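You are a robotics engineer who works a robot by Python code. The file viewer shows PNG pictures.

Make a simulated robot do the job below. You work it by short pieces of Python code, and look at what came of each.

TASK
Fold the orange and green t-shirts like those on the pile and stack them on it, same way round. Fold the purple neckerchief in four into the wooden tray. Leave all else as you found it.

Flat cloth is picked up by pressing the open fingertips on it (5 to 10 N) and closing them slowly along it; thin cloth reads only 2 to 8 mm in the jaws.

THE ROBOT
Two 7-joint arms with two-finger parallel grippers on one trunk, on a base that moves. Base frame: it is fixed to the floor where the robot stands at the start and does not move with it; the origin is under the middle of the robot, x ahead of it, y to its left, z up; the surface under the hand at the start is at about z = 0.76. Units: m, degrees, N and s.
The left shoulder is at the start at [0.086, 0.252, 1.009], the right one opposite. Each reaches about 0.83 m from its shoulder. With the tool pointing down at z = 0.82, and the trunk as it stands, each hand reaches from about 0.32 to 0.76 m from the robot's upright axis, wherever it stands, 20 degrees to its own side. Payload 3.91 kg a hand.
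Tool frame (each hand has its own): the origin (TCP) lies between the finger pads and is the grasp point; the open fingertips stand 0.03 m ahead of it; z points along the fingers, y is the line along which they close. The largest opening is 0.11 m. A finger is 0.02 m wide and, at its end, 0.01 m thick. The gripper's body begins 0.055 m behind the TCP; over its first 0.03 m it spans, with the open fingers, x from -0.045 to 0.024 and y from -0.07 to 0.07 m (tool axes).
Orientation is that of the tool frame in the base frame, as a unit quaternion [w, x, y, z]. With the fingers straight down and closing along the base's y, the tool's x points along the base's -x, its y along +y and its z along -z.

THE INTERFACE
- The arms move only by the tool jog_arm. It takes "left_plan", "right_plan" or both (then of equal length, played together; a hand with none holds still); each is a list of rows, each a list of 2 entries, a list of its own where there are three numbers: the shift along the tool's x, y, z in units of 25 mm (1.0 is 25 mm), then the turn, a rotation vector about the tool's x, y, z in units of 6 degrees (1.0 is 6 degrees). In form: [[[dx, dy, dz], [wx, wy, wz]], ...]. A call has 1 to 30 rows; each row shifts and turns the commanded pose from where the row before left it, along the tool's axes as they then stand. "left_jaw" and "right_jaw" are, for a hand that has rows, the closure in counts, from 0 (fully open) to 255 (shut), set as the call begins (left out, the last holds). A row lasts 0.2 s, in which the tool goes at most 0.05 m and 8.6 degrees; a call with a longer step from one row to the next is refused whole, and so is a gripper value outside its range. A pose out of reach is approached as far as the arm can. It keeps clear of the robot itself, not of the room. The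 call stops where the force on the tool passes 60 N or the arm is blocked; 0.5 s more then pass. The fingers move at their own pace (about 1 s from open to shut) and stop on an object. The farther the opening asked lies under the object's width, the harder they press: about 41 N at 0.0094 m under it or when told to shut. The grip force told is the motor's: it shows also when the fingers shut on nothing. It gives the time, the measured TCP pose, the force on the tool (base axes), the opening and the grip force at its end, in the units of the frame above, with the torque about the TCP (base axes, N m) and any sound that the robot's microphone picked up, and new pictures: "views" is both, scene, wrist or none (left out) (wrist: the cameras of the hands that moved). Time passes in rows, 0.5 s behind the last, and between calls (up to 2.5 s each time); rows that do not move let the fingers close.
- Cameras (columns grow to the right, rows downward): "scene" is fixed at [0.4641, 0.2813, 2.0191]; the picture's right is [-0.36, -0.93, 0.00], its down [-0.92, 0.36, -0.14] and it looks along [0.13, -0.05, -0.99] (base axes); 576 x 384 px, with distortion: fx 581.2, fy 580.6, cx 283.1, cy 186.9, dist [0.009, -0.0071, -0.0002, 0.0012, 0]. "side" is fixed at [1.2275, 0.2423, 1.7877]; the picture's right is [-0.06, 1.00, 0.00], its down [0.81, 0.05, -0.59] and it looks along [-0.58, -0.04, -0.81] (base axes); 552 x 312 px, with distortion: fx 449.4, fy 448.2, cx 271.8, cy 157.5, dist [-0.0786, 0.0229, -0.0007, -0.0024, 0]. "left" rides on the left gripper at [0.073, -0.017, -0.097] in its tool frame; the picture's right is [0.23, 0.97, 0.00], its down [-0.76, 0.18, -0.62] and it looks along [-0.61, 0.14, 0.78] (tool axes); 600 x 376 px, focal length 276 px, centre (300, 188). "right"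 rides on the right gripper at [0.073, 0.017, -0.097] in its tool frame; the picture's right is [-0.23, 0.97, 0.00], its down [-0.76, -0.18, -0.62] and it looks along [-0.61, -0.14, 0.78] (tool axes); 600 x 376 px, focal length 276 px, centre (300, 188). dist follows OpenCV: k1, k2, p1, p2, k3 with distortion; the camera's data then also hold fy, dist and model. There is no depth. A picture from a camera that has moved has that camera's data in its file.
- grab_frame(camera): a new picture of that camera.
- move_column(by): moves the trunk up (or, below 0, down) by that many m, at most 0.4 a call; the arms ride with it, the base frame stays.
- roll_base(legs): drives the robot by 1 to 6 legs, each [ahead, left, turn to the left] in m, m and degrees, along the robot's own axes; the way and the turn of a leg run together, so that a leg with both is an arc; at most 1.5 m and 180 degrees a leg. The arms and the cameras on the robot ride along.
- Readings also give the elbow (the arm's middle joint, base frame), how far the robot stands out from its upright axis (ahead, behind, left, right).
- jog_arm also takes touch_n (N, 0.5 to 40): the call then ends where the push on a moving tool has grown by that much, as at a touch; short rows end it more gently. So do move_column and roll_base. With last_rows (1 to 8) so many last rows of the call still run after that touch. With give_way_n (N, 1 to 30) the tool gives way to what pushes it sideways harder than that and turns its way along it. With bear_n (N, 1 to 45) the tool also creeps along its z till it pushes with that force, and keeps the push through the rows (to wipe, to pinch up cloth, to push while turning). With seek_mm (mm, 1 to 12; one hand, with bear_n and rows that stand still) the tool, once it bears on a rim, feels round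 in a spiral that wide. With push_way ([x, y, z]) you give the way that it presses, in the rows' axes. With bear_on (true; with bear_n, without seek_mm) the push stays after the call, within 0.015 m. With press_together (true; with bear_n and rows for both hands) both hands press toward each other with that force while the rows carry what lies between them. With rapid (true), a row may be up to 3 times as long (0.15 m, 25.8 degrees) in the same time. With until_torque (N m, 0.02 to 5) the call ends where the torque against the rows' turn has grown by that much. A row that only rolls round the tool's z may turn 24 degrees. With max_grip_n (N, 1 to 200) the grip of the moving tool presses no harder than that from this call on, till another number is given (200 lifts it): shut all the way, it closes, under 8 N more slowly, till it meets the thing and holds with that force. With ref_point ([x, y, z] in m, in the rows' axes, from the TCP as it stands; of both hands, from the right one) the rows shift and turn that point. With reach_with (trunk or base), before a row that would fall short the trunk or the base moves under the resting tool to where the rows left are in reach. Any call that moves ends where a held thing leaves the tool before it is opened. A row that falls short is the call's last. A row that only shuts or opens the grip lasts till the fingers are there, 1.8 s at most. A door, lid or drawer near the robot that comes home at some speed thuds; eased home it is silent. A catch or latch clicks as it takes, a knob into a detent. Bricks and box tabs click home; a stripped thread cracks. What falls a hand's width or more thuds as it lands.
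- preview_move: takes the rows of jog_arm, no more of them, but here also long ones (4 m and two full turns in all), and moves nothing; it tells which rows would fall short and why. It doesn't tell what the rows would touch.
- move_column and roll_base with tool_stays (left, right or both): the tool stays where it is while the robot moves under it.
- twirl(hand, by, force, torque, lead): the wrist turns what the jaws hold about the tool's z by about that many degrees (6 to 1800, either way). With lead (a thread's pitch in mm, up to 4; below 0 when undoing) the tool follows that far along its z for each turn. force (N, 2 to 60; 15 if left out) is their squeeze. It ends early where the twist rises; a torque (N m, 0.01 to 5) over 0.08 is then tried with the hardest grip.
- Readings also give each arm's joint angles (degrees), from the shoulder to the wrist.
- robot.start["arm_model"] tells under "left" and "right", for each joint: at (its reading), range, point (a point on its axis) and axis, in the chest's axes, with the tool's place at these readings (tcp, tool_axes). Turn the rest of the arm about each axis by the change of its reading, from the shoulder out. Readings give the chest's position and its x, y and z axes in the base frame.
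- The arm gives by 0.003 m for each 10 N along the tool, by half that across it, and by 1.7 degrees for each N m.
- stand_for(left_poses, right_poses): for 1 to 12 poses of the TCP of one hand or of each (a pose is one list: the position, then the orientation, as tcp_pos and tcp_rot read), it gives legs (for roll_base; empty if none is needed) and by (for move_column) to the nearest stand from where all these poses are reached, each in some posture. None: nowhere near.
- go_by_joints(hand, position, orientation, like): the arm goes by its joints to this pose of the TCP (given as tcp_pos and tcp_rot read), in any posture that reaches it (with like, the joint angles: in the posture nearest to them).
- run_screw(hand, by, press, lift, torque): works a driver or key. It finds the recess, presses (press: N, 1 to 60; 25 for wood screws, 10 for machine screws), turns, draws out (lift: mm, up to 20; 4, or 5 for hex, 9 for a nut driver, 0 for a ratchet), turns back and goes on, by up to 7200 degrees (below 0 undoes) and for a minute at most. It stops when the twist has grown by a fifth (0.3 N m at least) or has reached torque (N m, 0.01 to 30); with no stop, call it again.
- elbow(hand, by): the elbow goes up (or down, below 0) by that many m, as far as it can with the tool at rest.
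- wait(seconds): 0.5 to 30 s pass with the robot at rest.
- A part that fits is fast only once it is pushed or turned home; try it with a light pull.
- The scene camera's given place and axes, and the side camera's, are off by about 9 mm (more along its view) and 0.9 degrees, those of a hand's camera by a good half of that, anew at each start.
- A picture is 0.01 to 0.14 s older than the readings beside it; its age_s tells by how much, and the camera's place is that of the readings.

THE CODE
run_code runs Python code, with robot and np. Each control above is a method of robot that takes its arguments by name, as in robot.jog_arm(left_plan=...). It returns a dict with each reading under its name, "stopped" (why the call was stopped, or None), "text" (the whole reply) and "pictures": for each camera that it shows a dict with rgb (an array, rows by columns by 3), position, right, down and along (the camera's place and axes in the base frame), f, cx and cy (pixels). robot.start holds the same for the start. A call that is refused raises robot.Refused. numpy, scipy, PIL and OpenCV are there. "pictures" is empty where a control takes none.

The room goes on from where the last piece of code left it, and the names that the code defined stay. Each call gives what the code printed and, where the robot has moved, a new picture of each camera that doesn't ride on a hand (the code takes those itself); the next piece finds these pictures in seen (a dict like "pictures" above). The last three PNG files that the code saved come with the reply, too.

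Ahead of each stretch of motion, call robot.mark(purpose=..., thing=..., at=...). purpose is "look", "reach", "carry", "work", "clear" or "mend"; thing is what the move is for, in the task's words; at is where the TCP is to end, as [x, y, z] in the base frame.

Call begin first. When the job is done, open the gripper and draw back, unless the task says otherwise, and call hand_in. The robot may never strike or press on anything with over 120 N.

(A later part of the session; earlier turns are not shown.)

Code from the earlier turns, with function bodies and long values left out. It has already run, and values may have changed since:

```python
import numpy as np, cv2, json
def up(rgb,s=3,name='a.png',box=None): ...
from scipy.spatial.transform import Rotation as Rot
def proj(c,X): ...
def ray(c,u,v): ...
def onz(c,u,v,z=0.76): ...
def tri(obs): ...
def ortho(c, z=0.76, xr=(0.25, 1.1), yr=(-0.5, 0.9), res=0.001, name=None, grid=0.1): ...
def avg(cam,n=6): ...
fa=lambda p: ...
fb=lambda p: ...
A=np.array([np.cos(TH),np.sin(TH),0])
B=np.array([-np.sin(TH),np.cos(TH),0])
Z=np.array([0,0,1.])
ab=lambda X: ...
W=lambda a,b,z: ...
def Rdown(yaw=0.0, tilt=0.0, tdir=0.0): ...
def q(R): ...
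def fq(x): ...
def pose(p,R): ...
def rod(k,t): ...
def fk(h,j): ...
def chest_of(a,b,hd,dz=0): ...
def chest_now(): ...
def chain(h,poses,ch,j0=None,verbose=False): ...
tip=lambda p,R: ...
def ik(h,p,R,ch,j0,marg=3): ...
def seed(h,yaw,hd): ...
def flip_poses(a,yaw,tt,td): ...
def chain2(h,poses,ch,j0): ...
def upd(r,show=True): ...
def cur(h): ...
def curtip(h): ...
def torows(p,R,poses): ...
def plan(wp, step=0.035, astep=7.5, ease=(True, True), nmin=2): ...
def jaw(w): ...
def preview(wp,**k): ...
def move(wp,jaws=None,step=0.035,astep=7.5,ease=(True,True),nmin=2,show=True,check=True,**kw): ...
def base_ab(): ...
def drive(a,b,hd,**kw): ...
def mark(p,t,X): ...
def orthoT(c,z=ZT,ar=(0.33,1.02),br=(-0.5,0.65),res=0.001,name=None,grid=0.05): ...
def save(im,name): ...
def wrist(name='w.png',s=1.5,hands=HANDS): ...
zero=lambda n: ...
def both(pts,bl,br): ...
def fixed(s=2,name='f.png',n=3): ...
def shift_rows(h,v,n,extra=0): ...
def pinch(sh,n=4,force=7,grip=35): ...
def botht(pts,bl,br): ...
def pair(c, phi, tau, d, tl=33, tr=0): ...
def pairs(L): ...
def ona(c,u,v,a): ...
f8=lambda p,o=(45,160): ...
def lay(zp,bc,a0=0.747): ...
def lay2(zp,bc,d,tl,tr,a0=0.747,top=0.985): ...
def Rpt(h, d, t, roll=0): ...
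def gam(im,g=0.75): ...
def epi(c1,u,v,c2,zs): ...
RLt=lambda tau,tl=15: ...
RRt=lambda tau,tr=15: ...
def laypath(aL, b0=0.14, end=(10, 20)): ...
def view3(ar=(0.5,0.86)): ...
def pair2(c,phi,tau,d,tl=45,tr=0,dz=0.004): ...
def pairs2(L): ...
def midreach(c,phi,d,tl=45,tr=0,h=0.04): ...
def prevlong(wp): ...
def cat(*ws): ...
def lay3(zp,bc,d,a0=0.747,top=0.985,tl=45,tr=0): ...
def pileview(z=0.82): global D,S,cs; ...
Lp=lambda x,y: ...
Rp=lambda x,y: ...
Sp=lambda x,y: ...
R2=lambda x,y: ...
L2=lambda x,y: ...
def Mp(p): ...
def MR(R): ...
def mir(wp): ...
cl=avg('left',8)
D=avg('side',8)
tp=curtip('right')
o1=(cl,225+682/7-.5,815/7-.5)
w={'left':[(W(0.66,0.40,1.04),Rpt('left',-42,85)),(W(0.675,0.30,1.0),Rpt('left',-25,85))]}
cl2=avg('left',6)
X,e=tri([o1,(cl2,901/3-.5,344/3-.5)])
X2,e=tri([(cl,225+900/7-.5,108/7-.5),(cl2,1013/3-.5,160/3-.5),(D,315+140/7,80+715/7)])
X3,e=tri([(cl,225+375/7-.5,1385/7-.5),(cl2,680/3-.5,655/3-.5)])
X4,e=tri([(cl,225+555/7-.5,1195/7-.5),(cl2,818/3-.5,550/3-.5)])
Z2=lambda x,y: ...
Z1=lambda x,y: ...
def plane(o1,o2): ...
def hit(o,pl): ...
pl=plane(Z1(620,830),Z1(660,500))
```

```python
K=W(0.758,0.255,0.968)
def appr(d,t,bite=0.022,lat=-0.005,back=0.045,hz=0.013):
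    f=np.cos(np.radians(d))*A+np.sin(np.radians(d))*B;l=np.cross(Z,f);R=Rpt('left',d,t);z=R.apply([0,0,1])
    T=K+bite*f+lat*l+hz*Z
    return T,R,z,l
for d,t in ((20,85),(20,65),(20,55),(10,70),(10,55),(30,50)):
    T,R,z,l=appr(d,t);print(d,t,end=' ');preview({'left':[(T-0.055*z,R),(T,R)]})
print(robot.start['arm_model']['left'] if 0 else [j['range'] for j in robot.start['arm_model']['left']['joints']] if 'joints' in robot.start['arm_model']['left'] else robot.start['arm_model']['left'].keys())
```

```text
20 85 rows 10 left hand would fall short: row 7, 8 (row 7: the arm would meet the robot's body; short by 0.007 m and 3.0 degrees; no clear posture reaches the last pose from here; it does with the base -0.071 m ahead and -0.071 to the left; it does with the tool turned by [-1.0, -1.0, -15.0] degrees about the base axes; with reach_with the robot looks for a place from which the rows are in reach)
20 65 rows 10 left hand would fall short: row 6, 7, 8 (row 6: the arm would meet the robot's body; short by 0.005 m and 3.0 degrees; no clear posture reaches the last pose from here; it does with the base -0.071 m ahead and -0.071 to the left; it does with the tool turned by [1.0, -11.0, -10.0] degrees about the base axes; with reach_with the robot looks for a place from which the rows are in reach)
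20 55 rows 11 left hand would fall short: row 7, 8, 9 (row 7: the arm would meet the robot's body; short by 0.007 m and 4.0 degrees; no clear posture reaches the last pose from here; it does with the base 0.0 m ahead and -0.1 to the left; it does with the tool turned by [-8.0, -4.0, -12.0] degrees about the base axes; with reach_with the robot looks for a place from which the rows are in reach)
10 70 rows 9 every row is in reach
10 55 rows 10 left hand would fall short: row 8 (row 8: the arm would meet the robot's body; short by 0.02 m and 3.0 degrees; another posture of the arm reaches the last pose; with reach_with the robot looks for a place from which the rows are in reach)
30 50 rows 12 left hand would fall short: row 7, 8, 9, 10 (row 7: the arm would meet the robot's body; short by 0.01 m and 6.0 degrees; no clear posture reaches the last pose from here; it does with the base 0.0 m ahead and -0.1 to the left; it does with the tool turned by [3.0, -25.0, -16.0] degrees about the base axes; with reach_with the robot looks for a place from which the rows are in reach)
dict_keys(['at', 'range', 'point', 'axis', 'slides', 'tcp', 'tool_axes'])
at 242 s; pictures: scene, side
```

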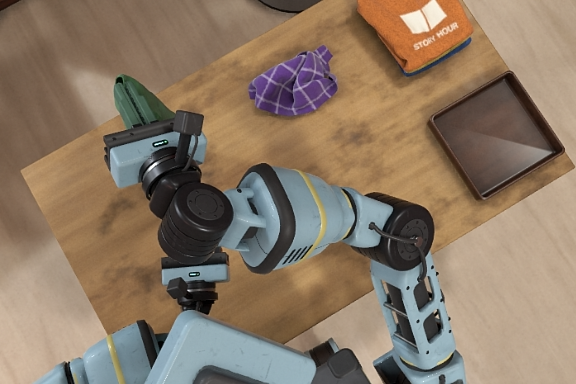

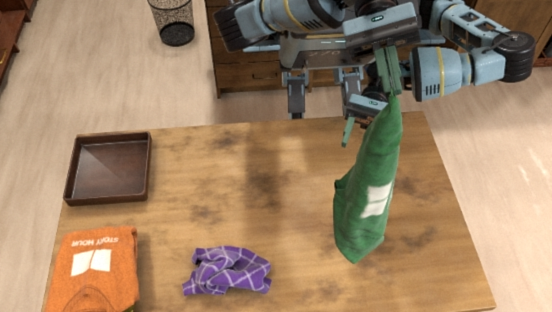

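```python
print(robot.start['arm_model']['left']['range'])
Rr0=cur('right')[1]
for dy,sh in ((-20,(0.03,0.06)),(-12,(0.04,0.08)),(0,(0.04,0.10))):
  for d in (10,20,28):
    G=Rot.from_euler('z',dy,degrees=True);s=sh[0]*A+sh[1]*B
    K=tp+s+G.apply(W(0.758,0.255,0.968)-tp)
    T,R,z,l=appr(d,72);print(dy,sh,d,end=' ')
    t=robot.preview_move(**{h+'_plan':r for h,r in plan({'left':[(T-0.055*z,R),(T,R)],'right':[(tp+s,G*Rr0)]*2}).items()})['text'];print(t[:150])
```

```text
[[-66.0, 170.0], [-23.0, 147.0], [-147.0, 147.0], [2.0, 144.0], [-164.0, 164.0], [-115.0, 115.0], [-172.0, 172.0]]
-20 (0.03, 0.06) 10 right hand would fall short: row 6 (row 6: the arm would meet the robot's body; short by 0.006 m and 4.0 degrees; the last pose is in reach with the t
-20 (0.03, 0.06) 20 right hand would fall short: row 7 (row 7: the arm would meet the robot's body; short by 0.005 m and 3.0 degrees; the last pose is in reach with the t
-20 (0.03, 0.06) 28 right hand would fall short: row 8 (row 8: the arm would meet the robot's body; short by 0.004 m and 3.0 degrees; the last pose is in reach with the t
-12 (0.04, 0.08) 10 right hand would fall short: row 6 (row 6: the arm would meet the robot's body; short by 0.007 m and 2.0 degrees; the last pose is in reach with the t
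-12 (0.04, 0.08) 20 right hand would fall short: row 7 (row 7: the arm would meet the robot's body; short by 0.005 m and 2.0 degrees; the last pose is in reach with the t
-12 (0.04, 0.08) 28 right hand would fall short: row 7, 8 (row 7: the arm would meet the robot's body; short by 0.004 m and 1.0 degrees; the last pose is in reach with th
0 (0.04, 0.1) 10 every row is in reach
0 (0.04, 0.1) 20 every row is in reach
0 (0.04, 0.1) 28 every row is in reach
at 242 s; pictures: scene, side
```

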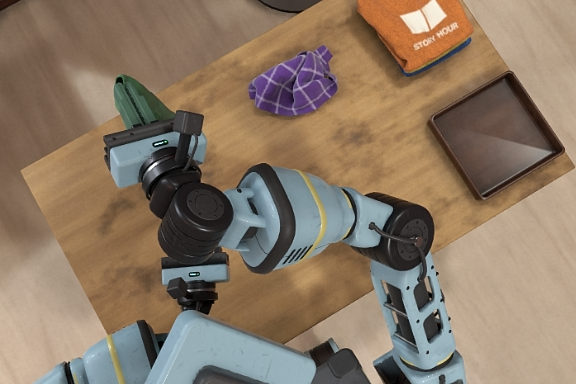

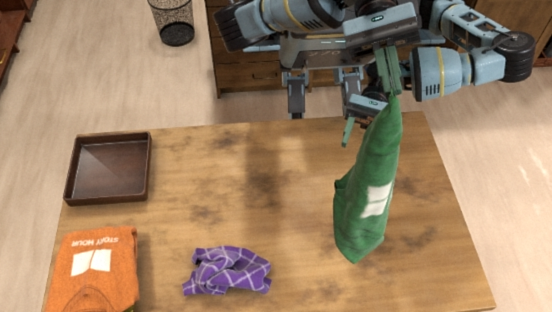

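```python
s=0.04*A+0.10*B;K=W(0.758,0.255,0.968)+s
T,R,z,l=appr(26,72)
move({'left':[(T-0.065*z,R)],'right':[(tp+s,Rr0)]},jaws={'left':0.03},step=0.02)
cl3=avg('left',6);im=gam(cl3['rgb'],0.7).copy()
im=cv2.resize(im[0:240,180:420],None,fx=5,fy=5,interpolation=cv2.INTER_CUBIC)
u,v=np.array(proj(cl3,K)).ravel();cv2.circle(im,(int((u-180+.5)*5),int((v+.5)*5)),6,(255,0,0),2);save(im,'w.png')
```

```text
t=244.0 stopped=None
 left tip(ab) [0.7644 0.3329 1.0016] w 0.0304 g 0 F(ab) [-0.3  0.   0.6] j [ 140   -6  -98   79   37 -106  -78]
 right tip(ab) [0.8394 0.3688 1.3101] w 0.0024 g 40 F(ab) [-0.  -0.3 -0.2] j [ 160  -10  -72   34 -130   72   69]
  left joints allow a turn about the tool's z of: [100.0, -240.0]
  right joints allow a turn about the tool's z of: [100.0, -240.0]
  stops so far: 1
at 244 s; pictures: scene, side, w.png
```

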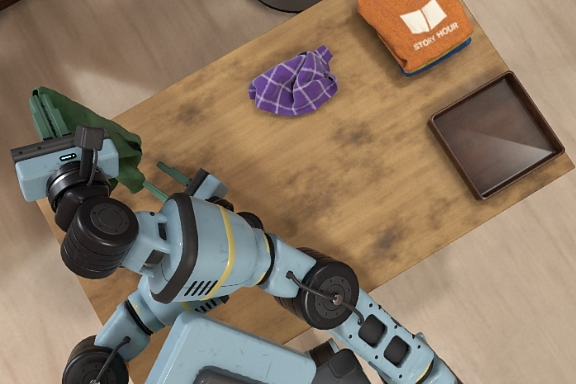

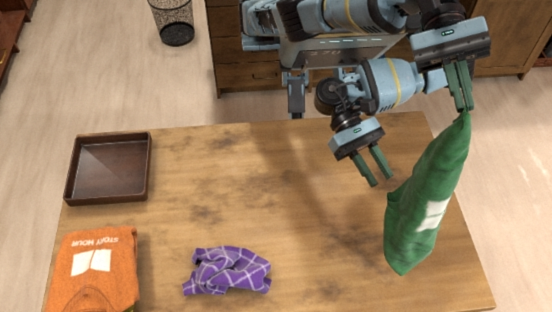

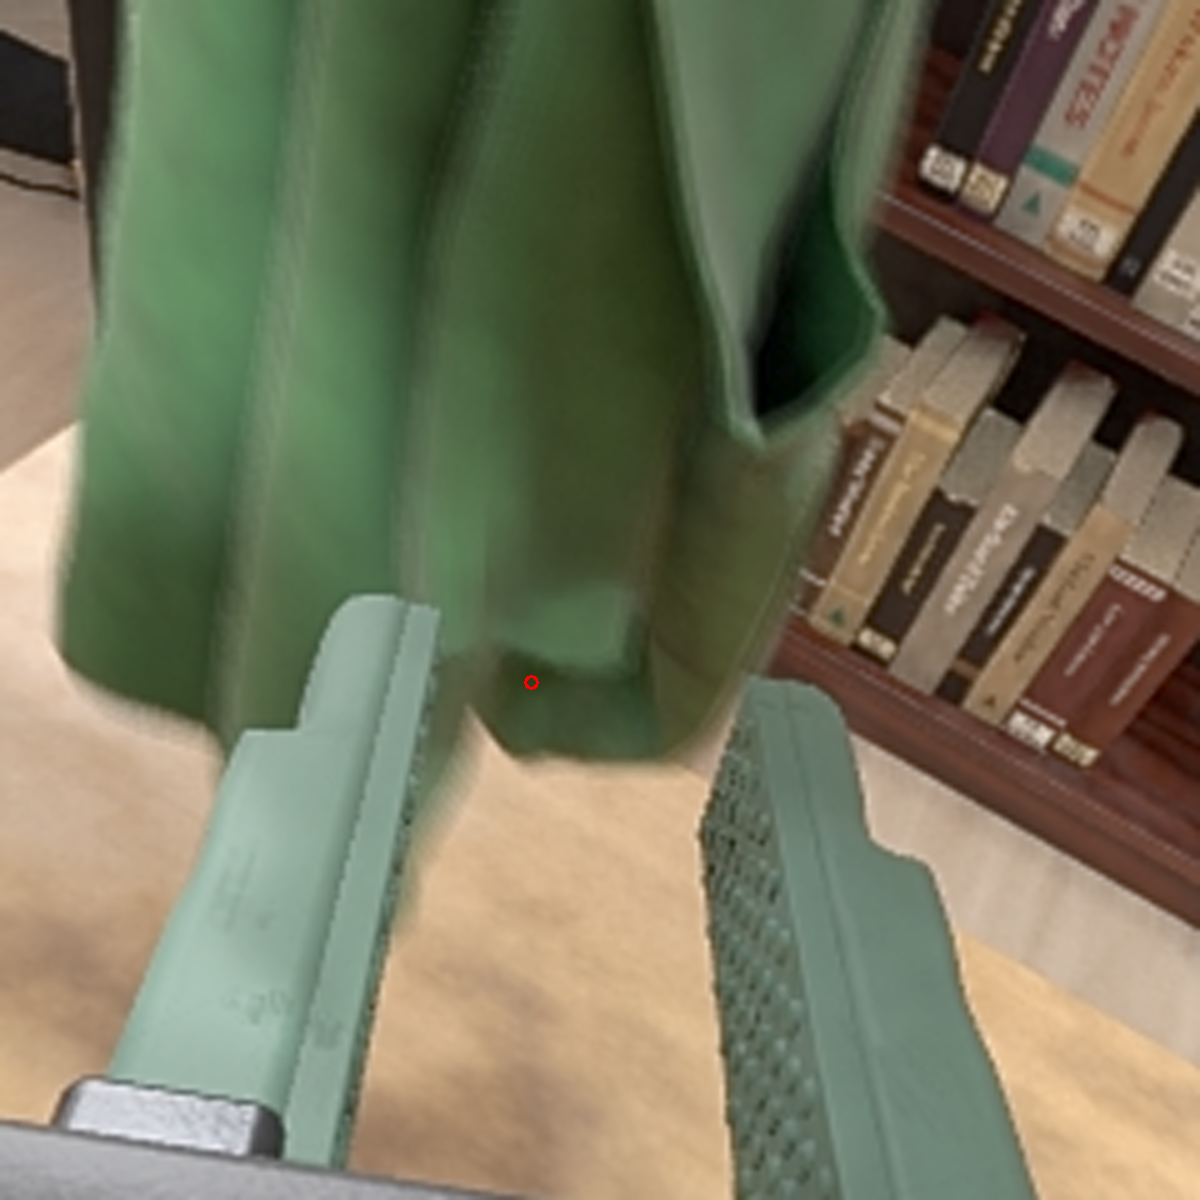

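```python
cl3=avg('left',3);S,D=fixed(2.5)
up(gam(cl3['rgb'],0.7),3,'w.png')
up(gam(S['rgb'],0.7),8,'fs.png',(0,70,220,230));up(gam(D['rgb'],0.7),7,'fd.png',(330,80,500,290))
```

```text
at 246 s; pictures: w.png, fs.png, fd.png
```

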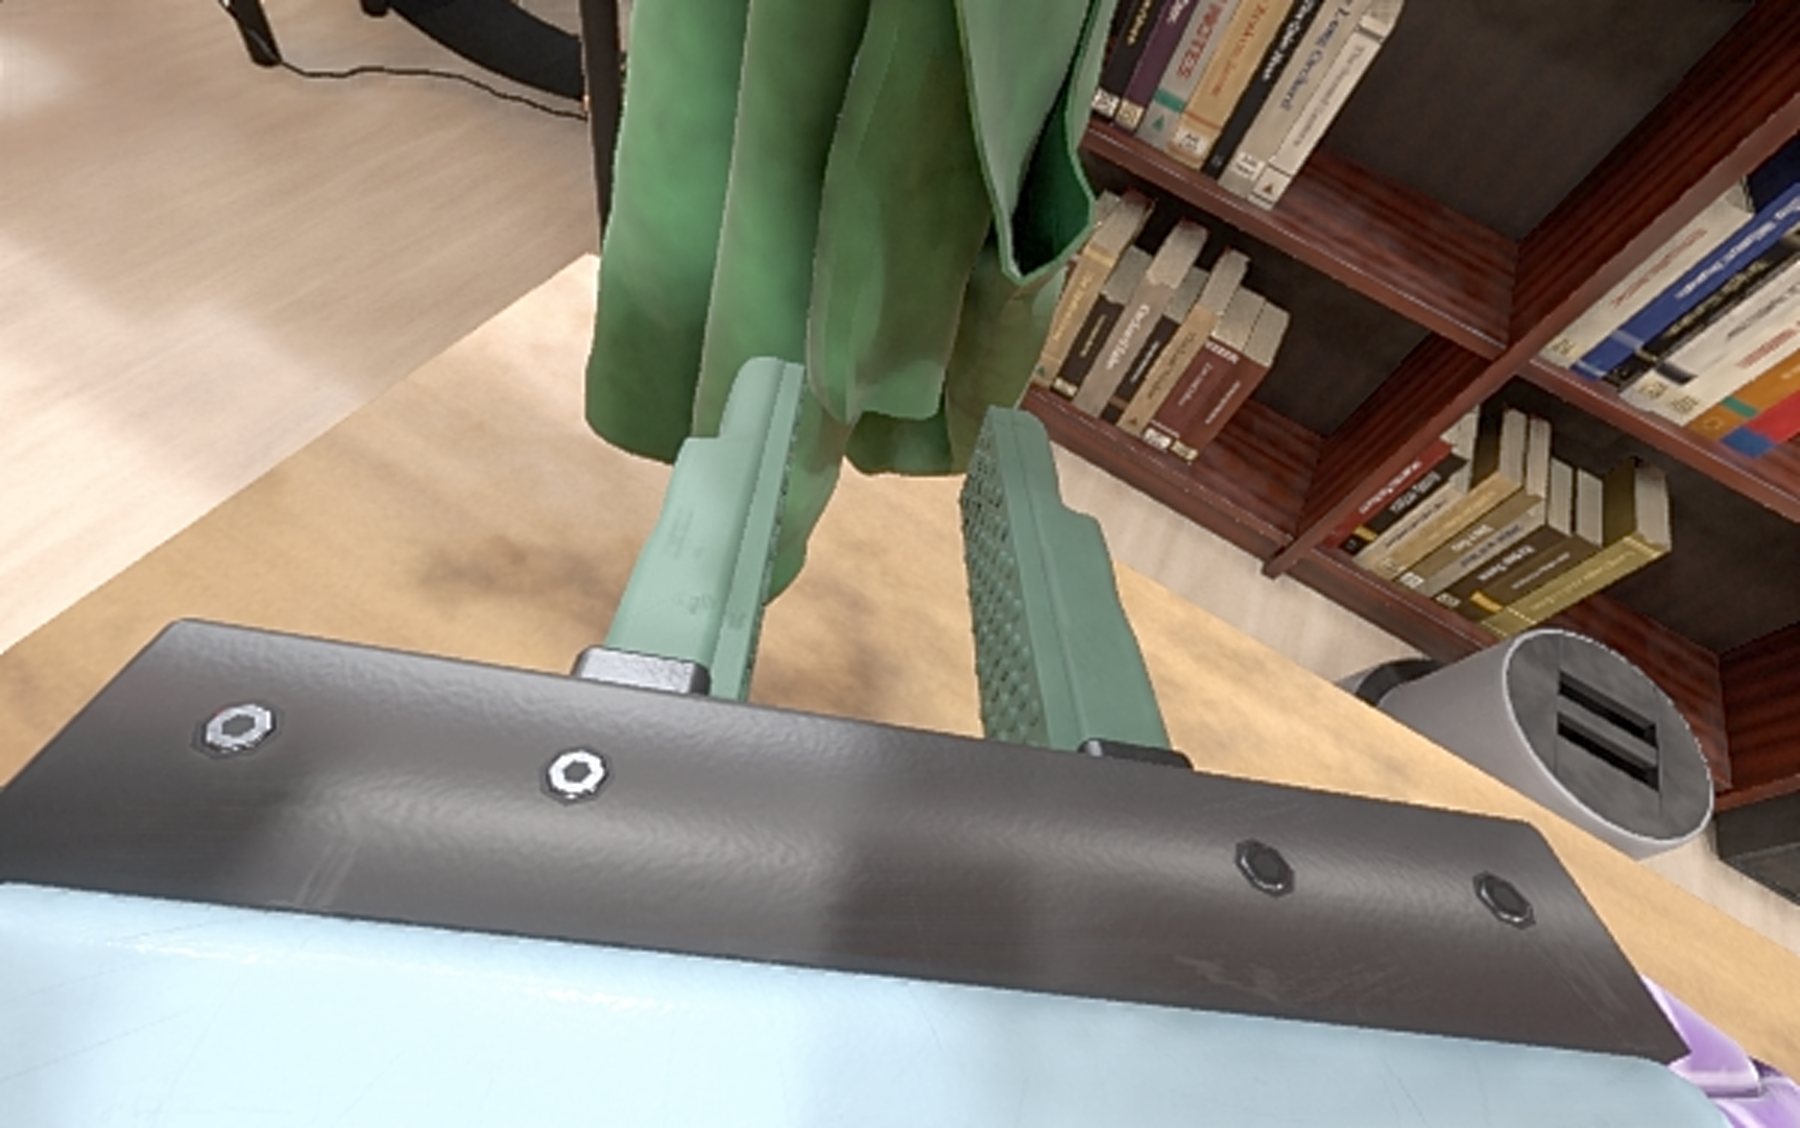

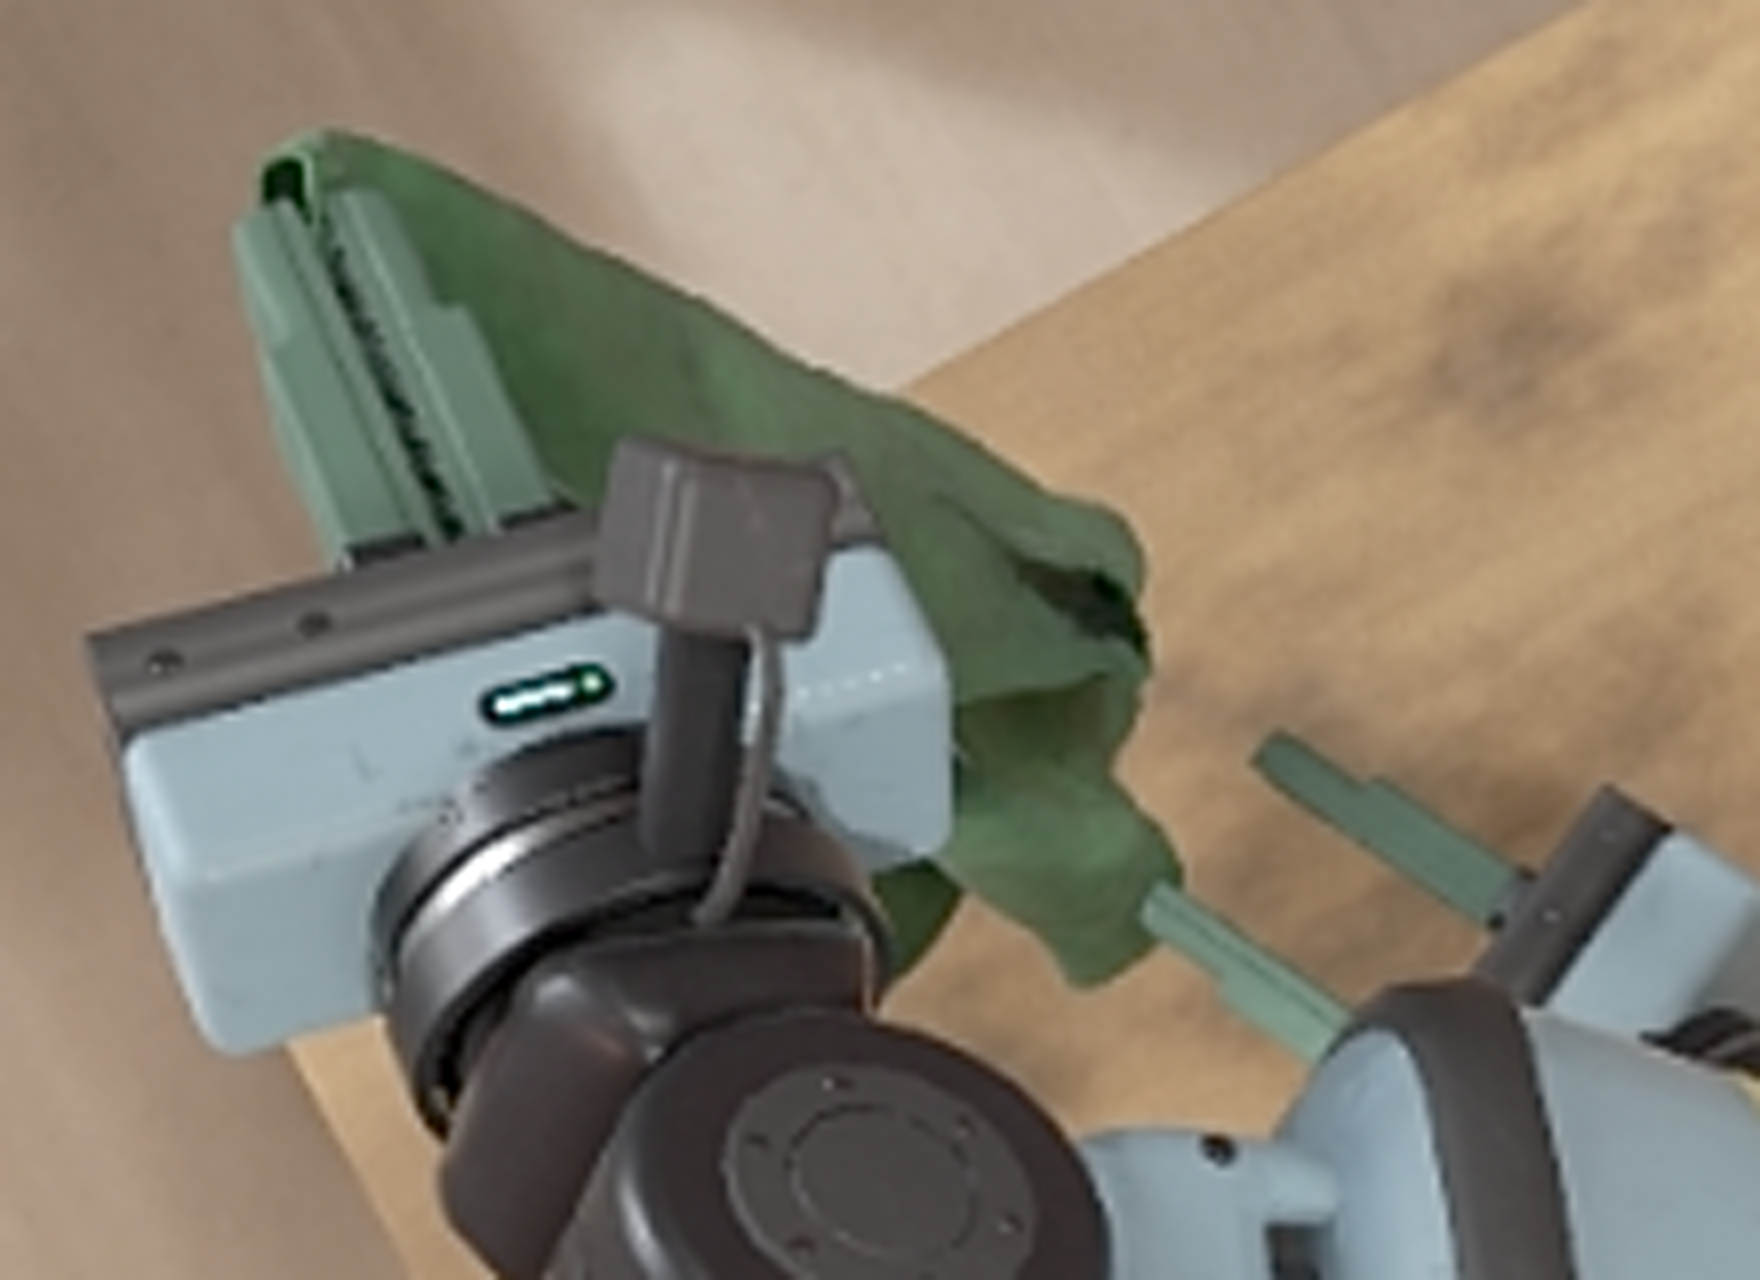

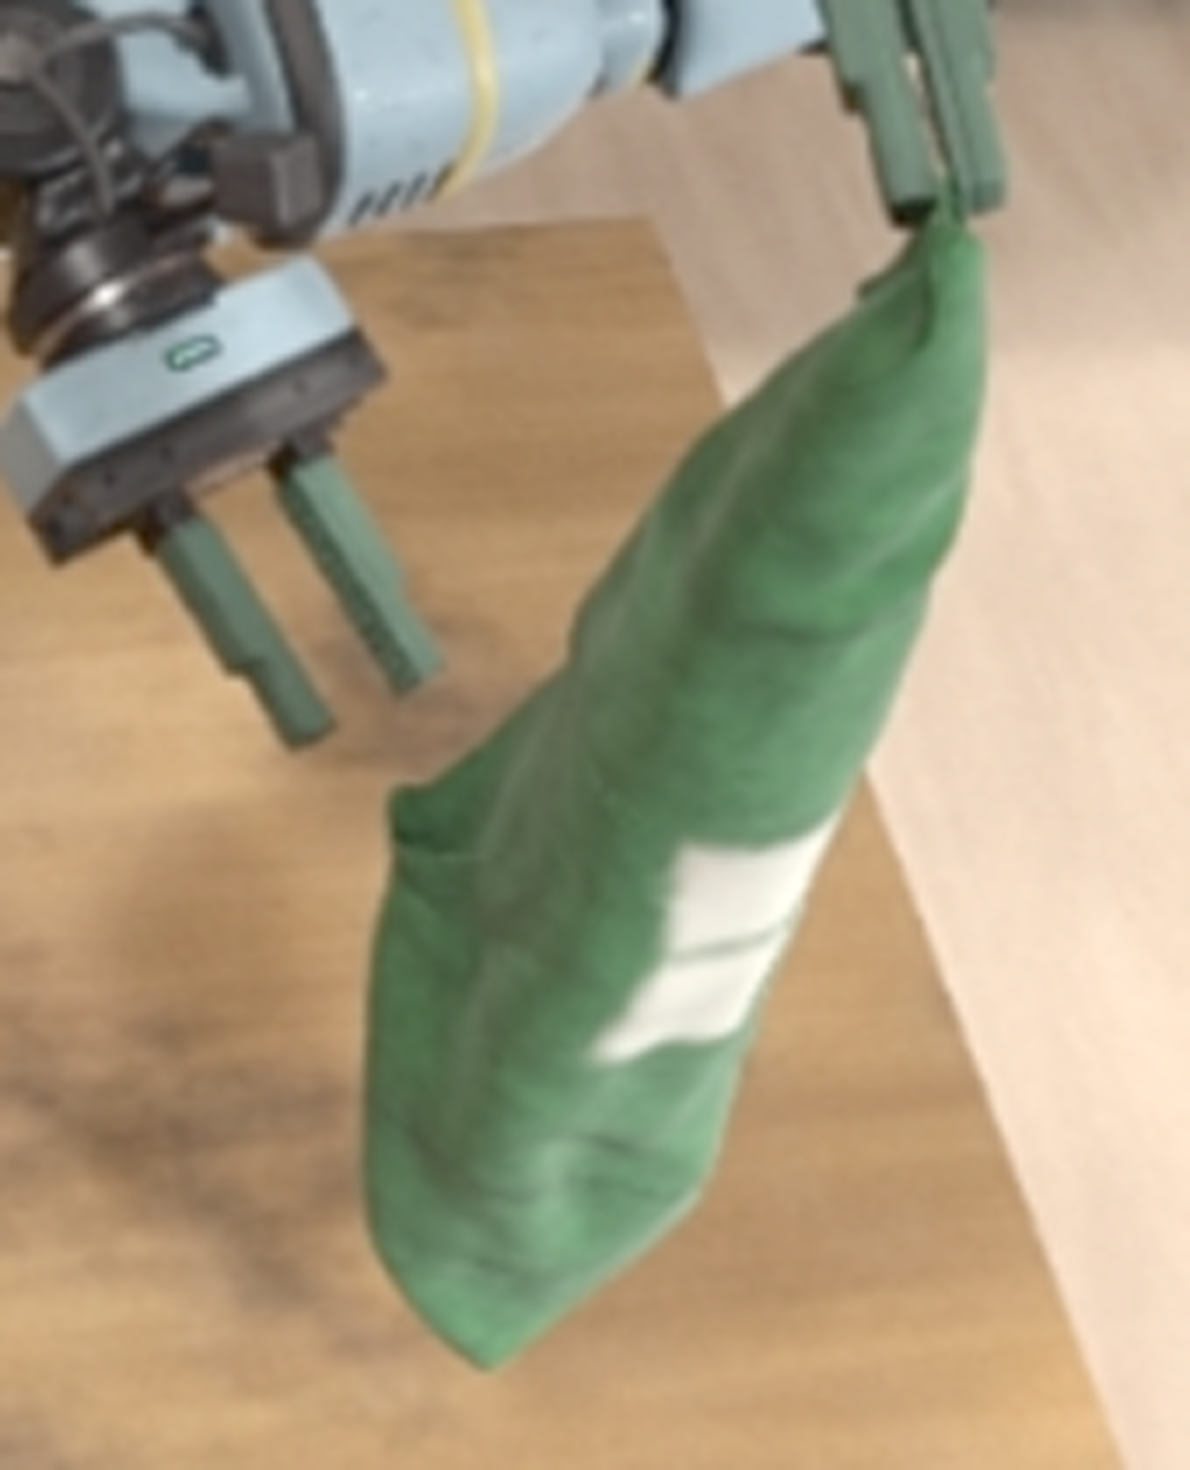

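```python
cl3=avg('left',10)
im=cl3['rgb'][60:170,245:345].astype(float)
lo,hi=np.percentile(im[...,1],1),np.percentile(im[...,1],90)
im=np.clip((im-lo*0.8)/(hi-lo*0.8),0,1)*255
im=cv2.resize(im.astype(np.uint8),None,fx=12,fy=12,interpolation=cv2.INTER_CUBIC)
for X in (W(0.758,0.255,0.968),W(0.769,0.270,0.964),W(0.763,0.258,0.998),W(0.76,0.28,0.97)):
    u,v=np.array(proj(cl3,X+s)).ravel();cv2.circle(im,(int((u-245+.5)*12),int((v-60+.5)*12)),6,(255,0,0),2)
save(im,'a.png')
def shifted(c): 
    c=dict(c);c['position']=c['position']+s;return c
for n,(x,y) in dict(A=(850,420),B=(935,415),C=(810,380)).items():
    X,e=tri([(shifted(cl),o1[1],o1[2]),(shifted(cl2),901/3-.5,344/3-.5),(cl3,x/3-.5,y/3-.5)]);print(n,ab(X).round(4),np.round(e,4),np.linalg.norm(X-curtip('right')))
```

```text
A [0.7965 0.3557 0.9692] [0.0023 0.001  0.0027] 0.3438864660855828
B [0.8074 0.3441 0.9641] [0.0053 0.0061 0.0055] 0.3483697363190569
C [0.792  0.3637 0.9751] [0.003  0.0037 0.0022] 0.33841914296016856
at 246 s; pictures: a.png
```

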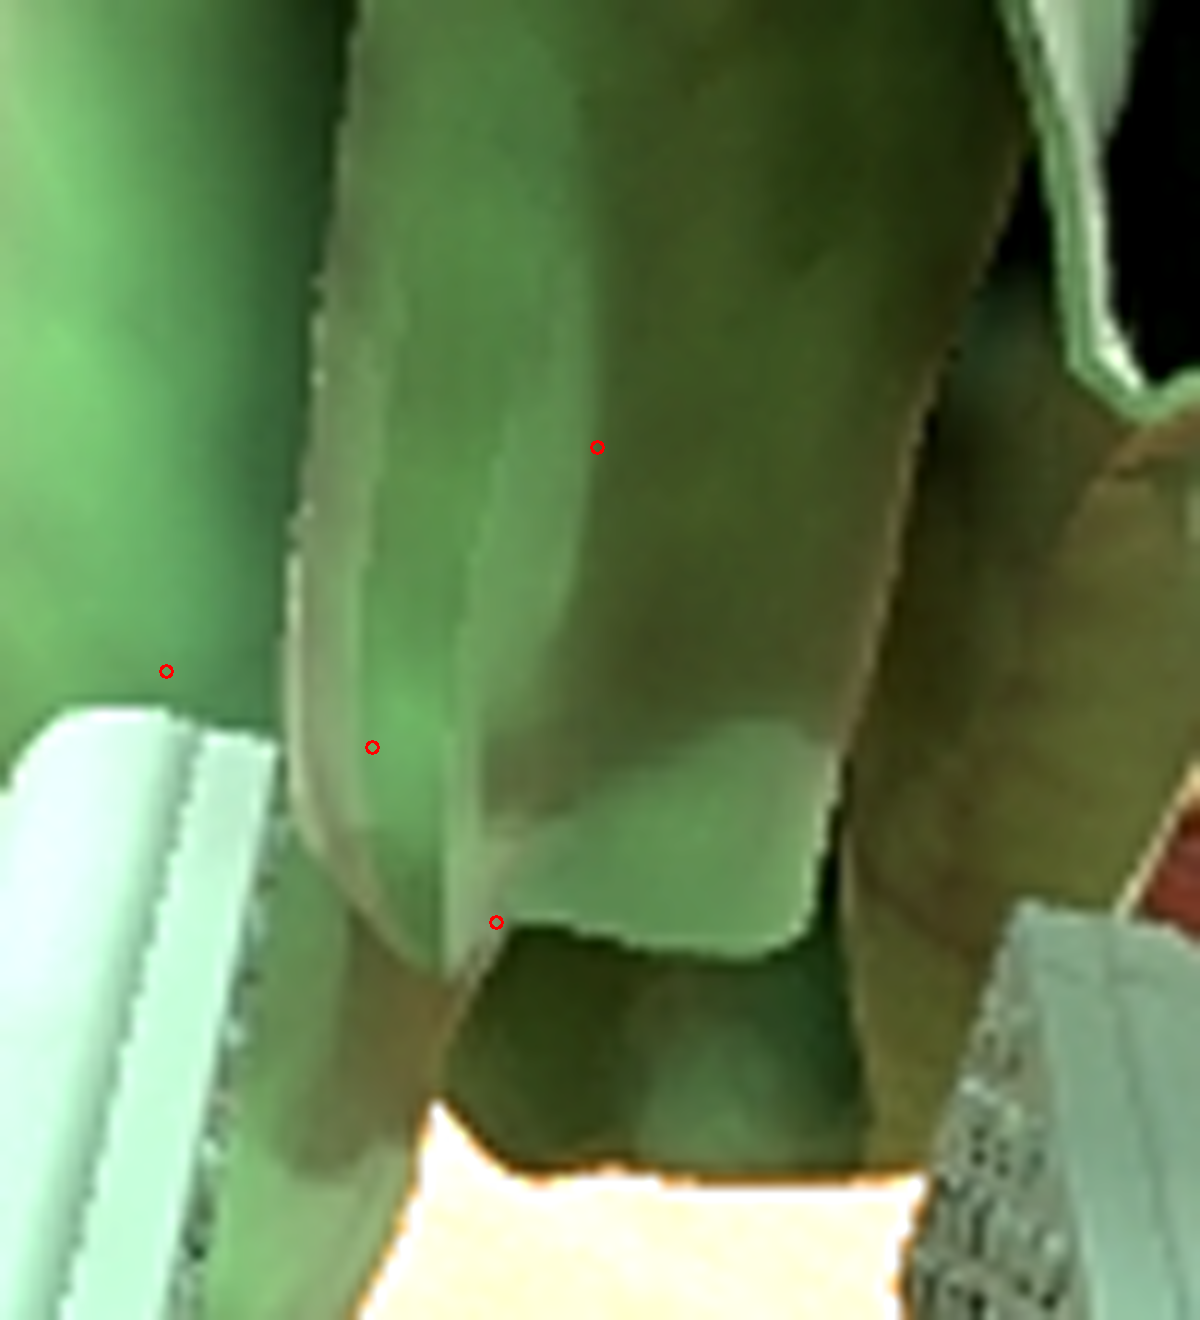

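```python
K=W(0.7965,0.3557,0.969)
T,R,z,l=appr(26,72,bite=0.020,lat=0.0,hz=0.011)
mark('reach','green t-shirt',T)
move({'left':[(T,R)]},jaws={'left':0.025},step=0.014,show=False)
c4=robot.grab_frame(camera='left')['pictures']['left']
upd(robot.jog_arm(left_plan=zero(1),left_jaw=255,max_grip_n=35))
c5=avg('left',2)
up(gam(np.hstack([c4['rgb'][0:240,180:420],c5['rgb'][0:240,180:420]]),0.7),3.5,'w.png')
```

```text
t=249.1 stopped=None
 left tip(ab) [0.8144 0.364  0.9808] w 0.0020 g 41 F(ab) [-0.3  0.2  0.6] j [ 139   -4 -101   73   36  -97  -80]
 right tip(ab) [0.8391 0.3687 1.31  ] w 0.0024 g 41 F(ab) [0.2 0.4 0.1] j [ 160  -10  -72   33 -130   72   69]
  left_mean force: [-0.23, 0.19, 0.76]
  right_mean force: [-0.08, 0.33, 0.03]
  left joints allow a turn about the tool's z of: [100.0, -280.0]
  stops so far: 1
at 249 s; pictures: scene, side, w.png
```

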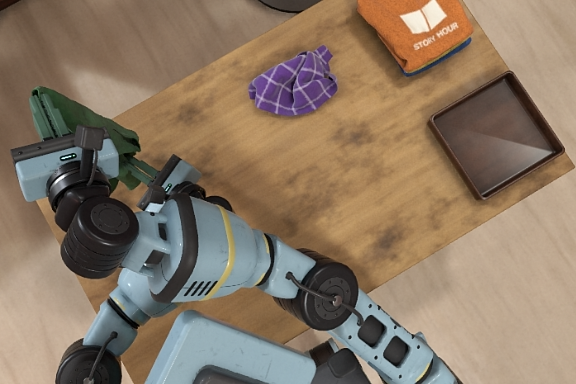

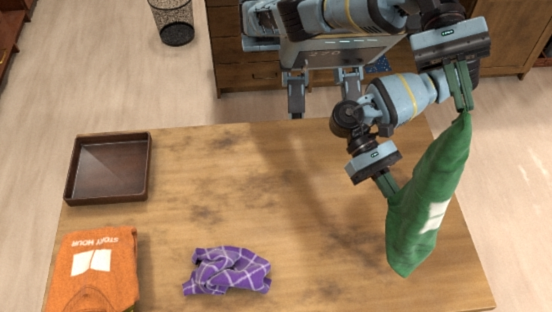

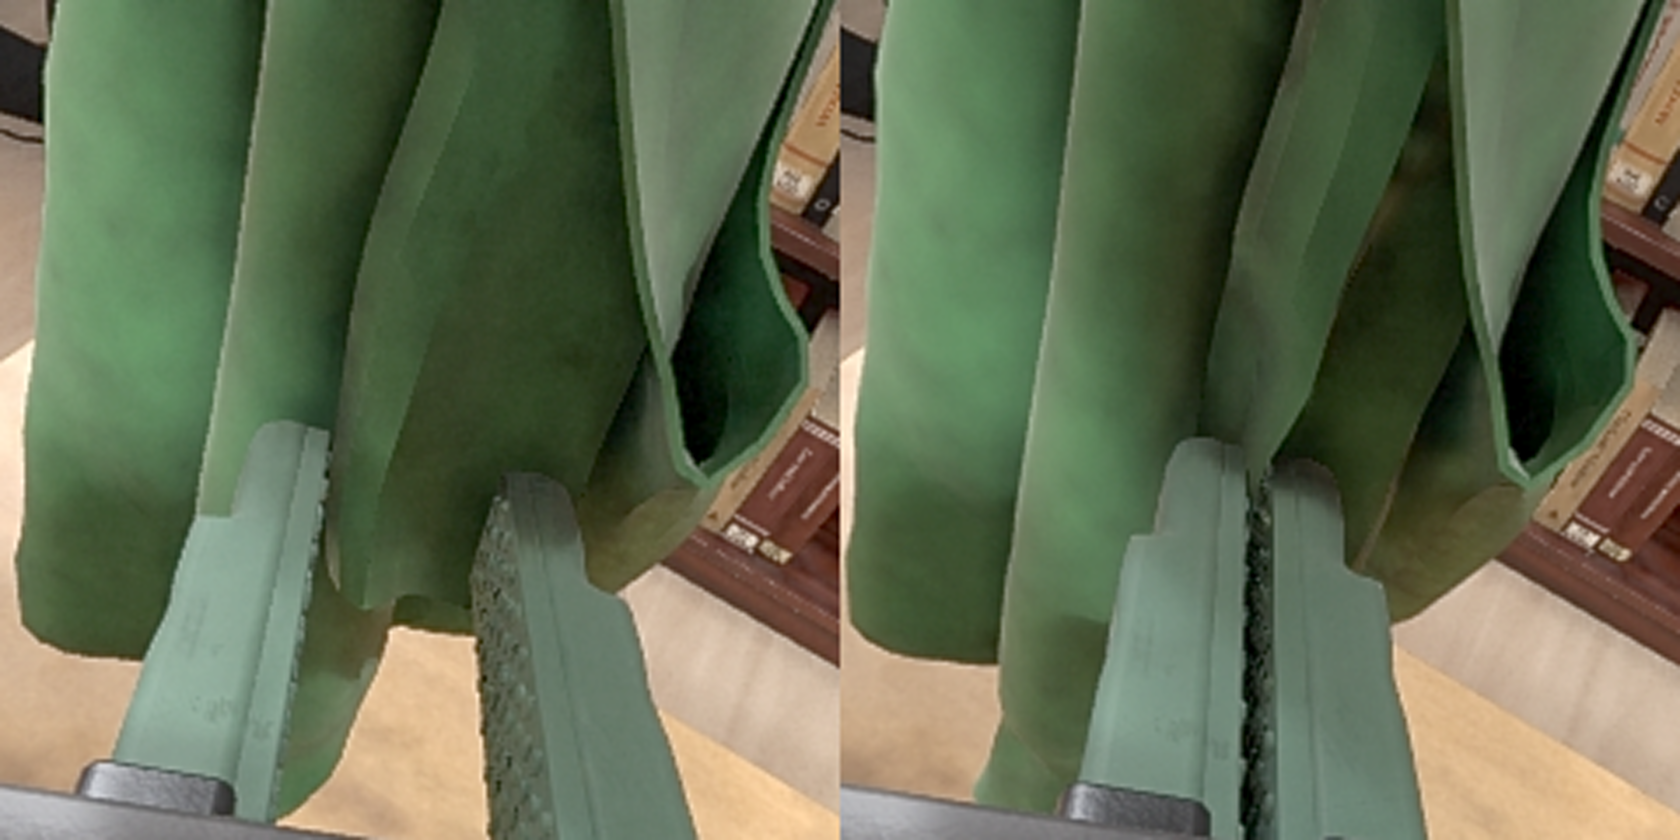

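```python
w={'left':[(W(0.765,0.385,1.005),Rpt('left',-5,80)),(W(0.735,0.46,1.06),Rpt('left',-42,86)),(W(0.735,0.525,1.125),Rpt('left',-70,84))],
   'right':[(W(0.84,0.345,1.31),Rr0),(W(0.84,0.30,1.305),Rr0),(W(0.835,0.262,1.29),Rdown(-212,72,0))]}
for (p,_),(q,_) in zip(w['left'],w['right']): print(round(np.linalg.norm(p-q),3))
preview(w)
mark('work','green t-shirt',W(0.735,0.525,1.125))
move(w)
S,D=fixed(2.5);cs=wrist()
```

```text
0.317
0.311
0.326
rows 15 every row is in reach
t=252.8 stopped=None
 left tip(ab) [0.7356 0.5257 1.1249] w 0.0020 g 41 F(ab) [-0.7  0.5 -0.7] j [ 160   53 -117   87    8   42  -79]
 right tip(ab) [0.8353 0.2623 1.2906] w 0.0024 g 41 F(ab) [-0.1  0.8  0.1] j [ 154   12  -71   62 -131   78   79]
  left joints allow a turn about the tool's z of: [130.0, -260.0]
  right joints allow a turn about the tool's z of: [110.0, -260.0]
  stops so far: 1
at 254 s; pictures: scene, side, fs.png, fd.png, w.png
```

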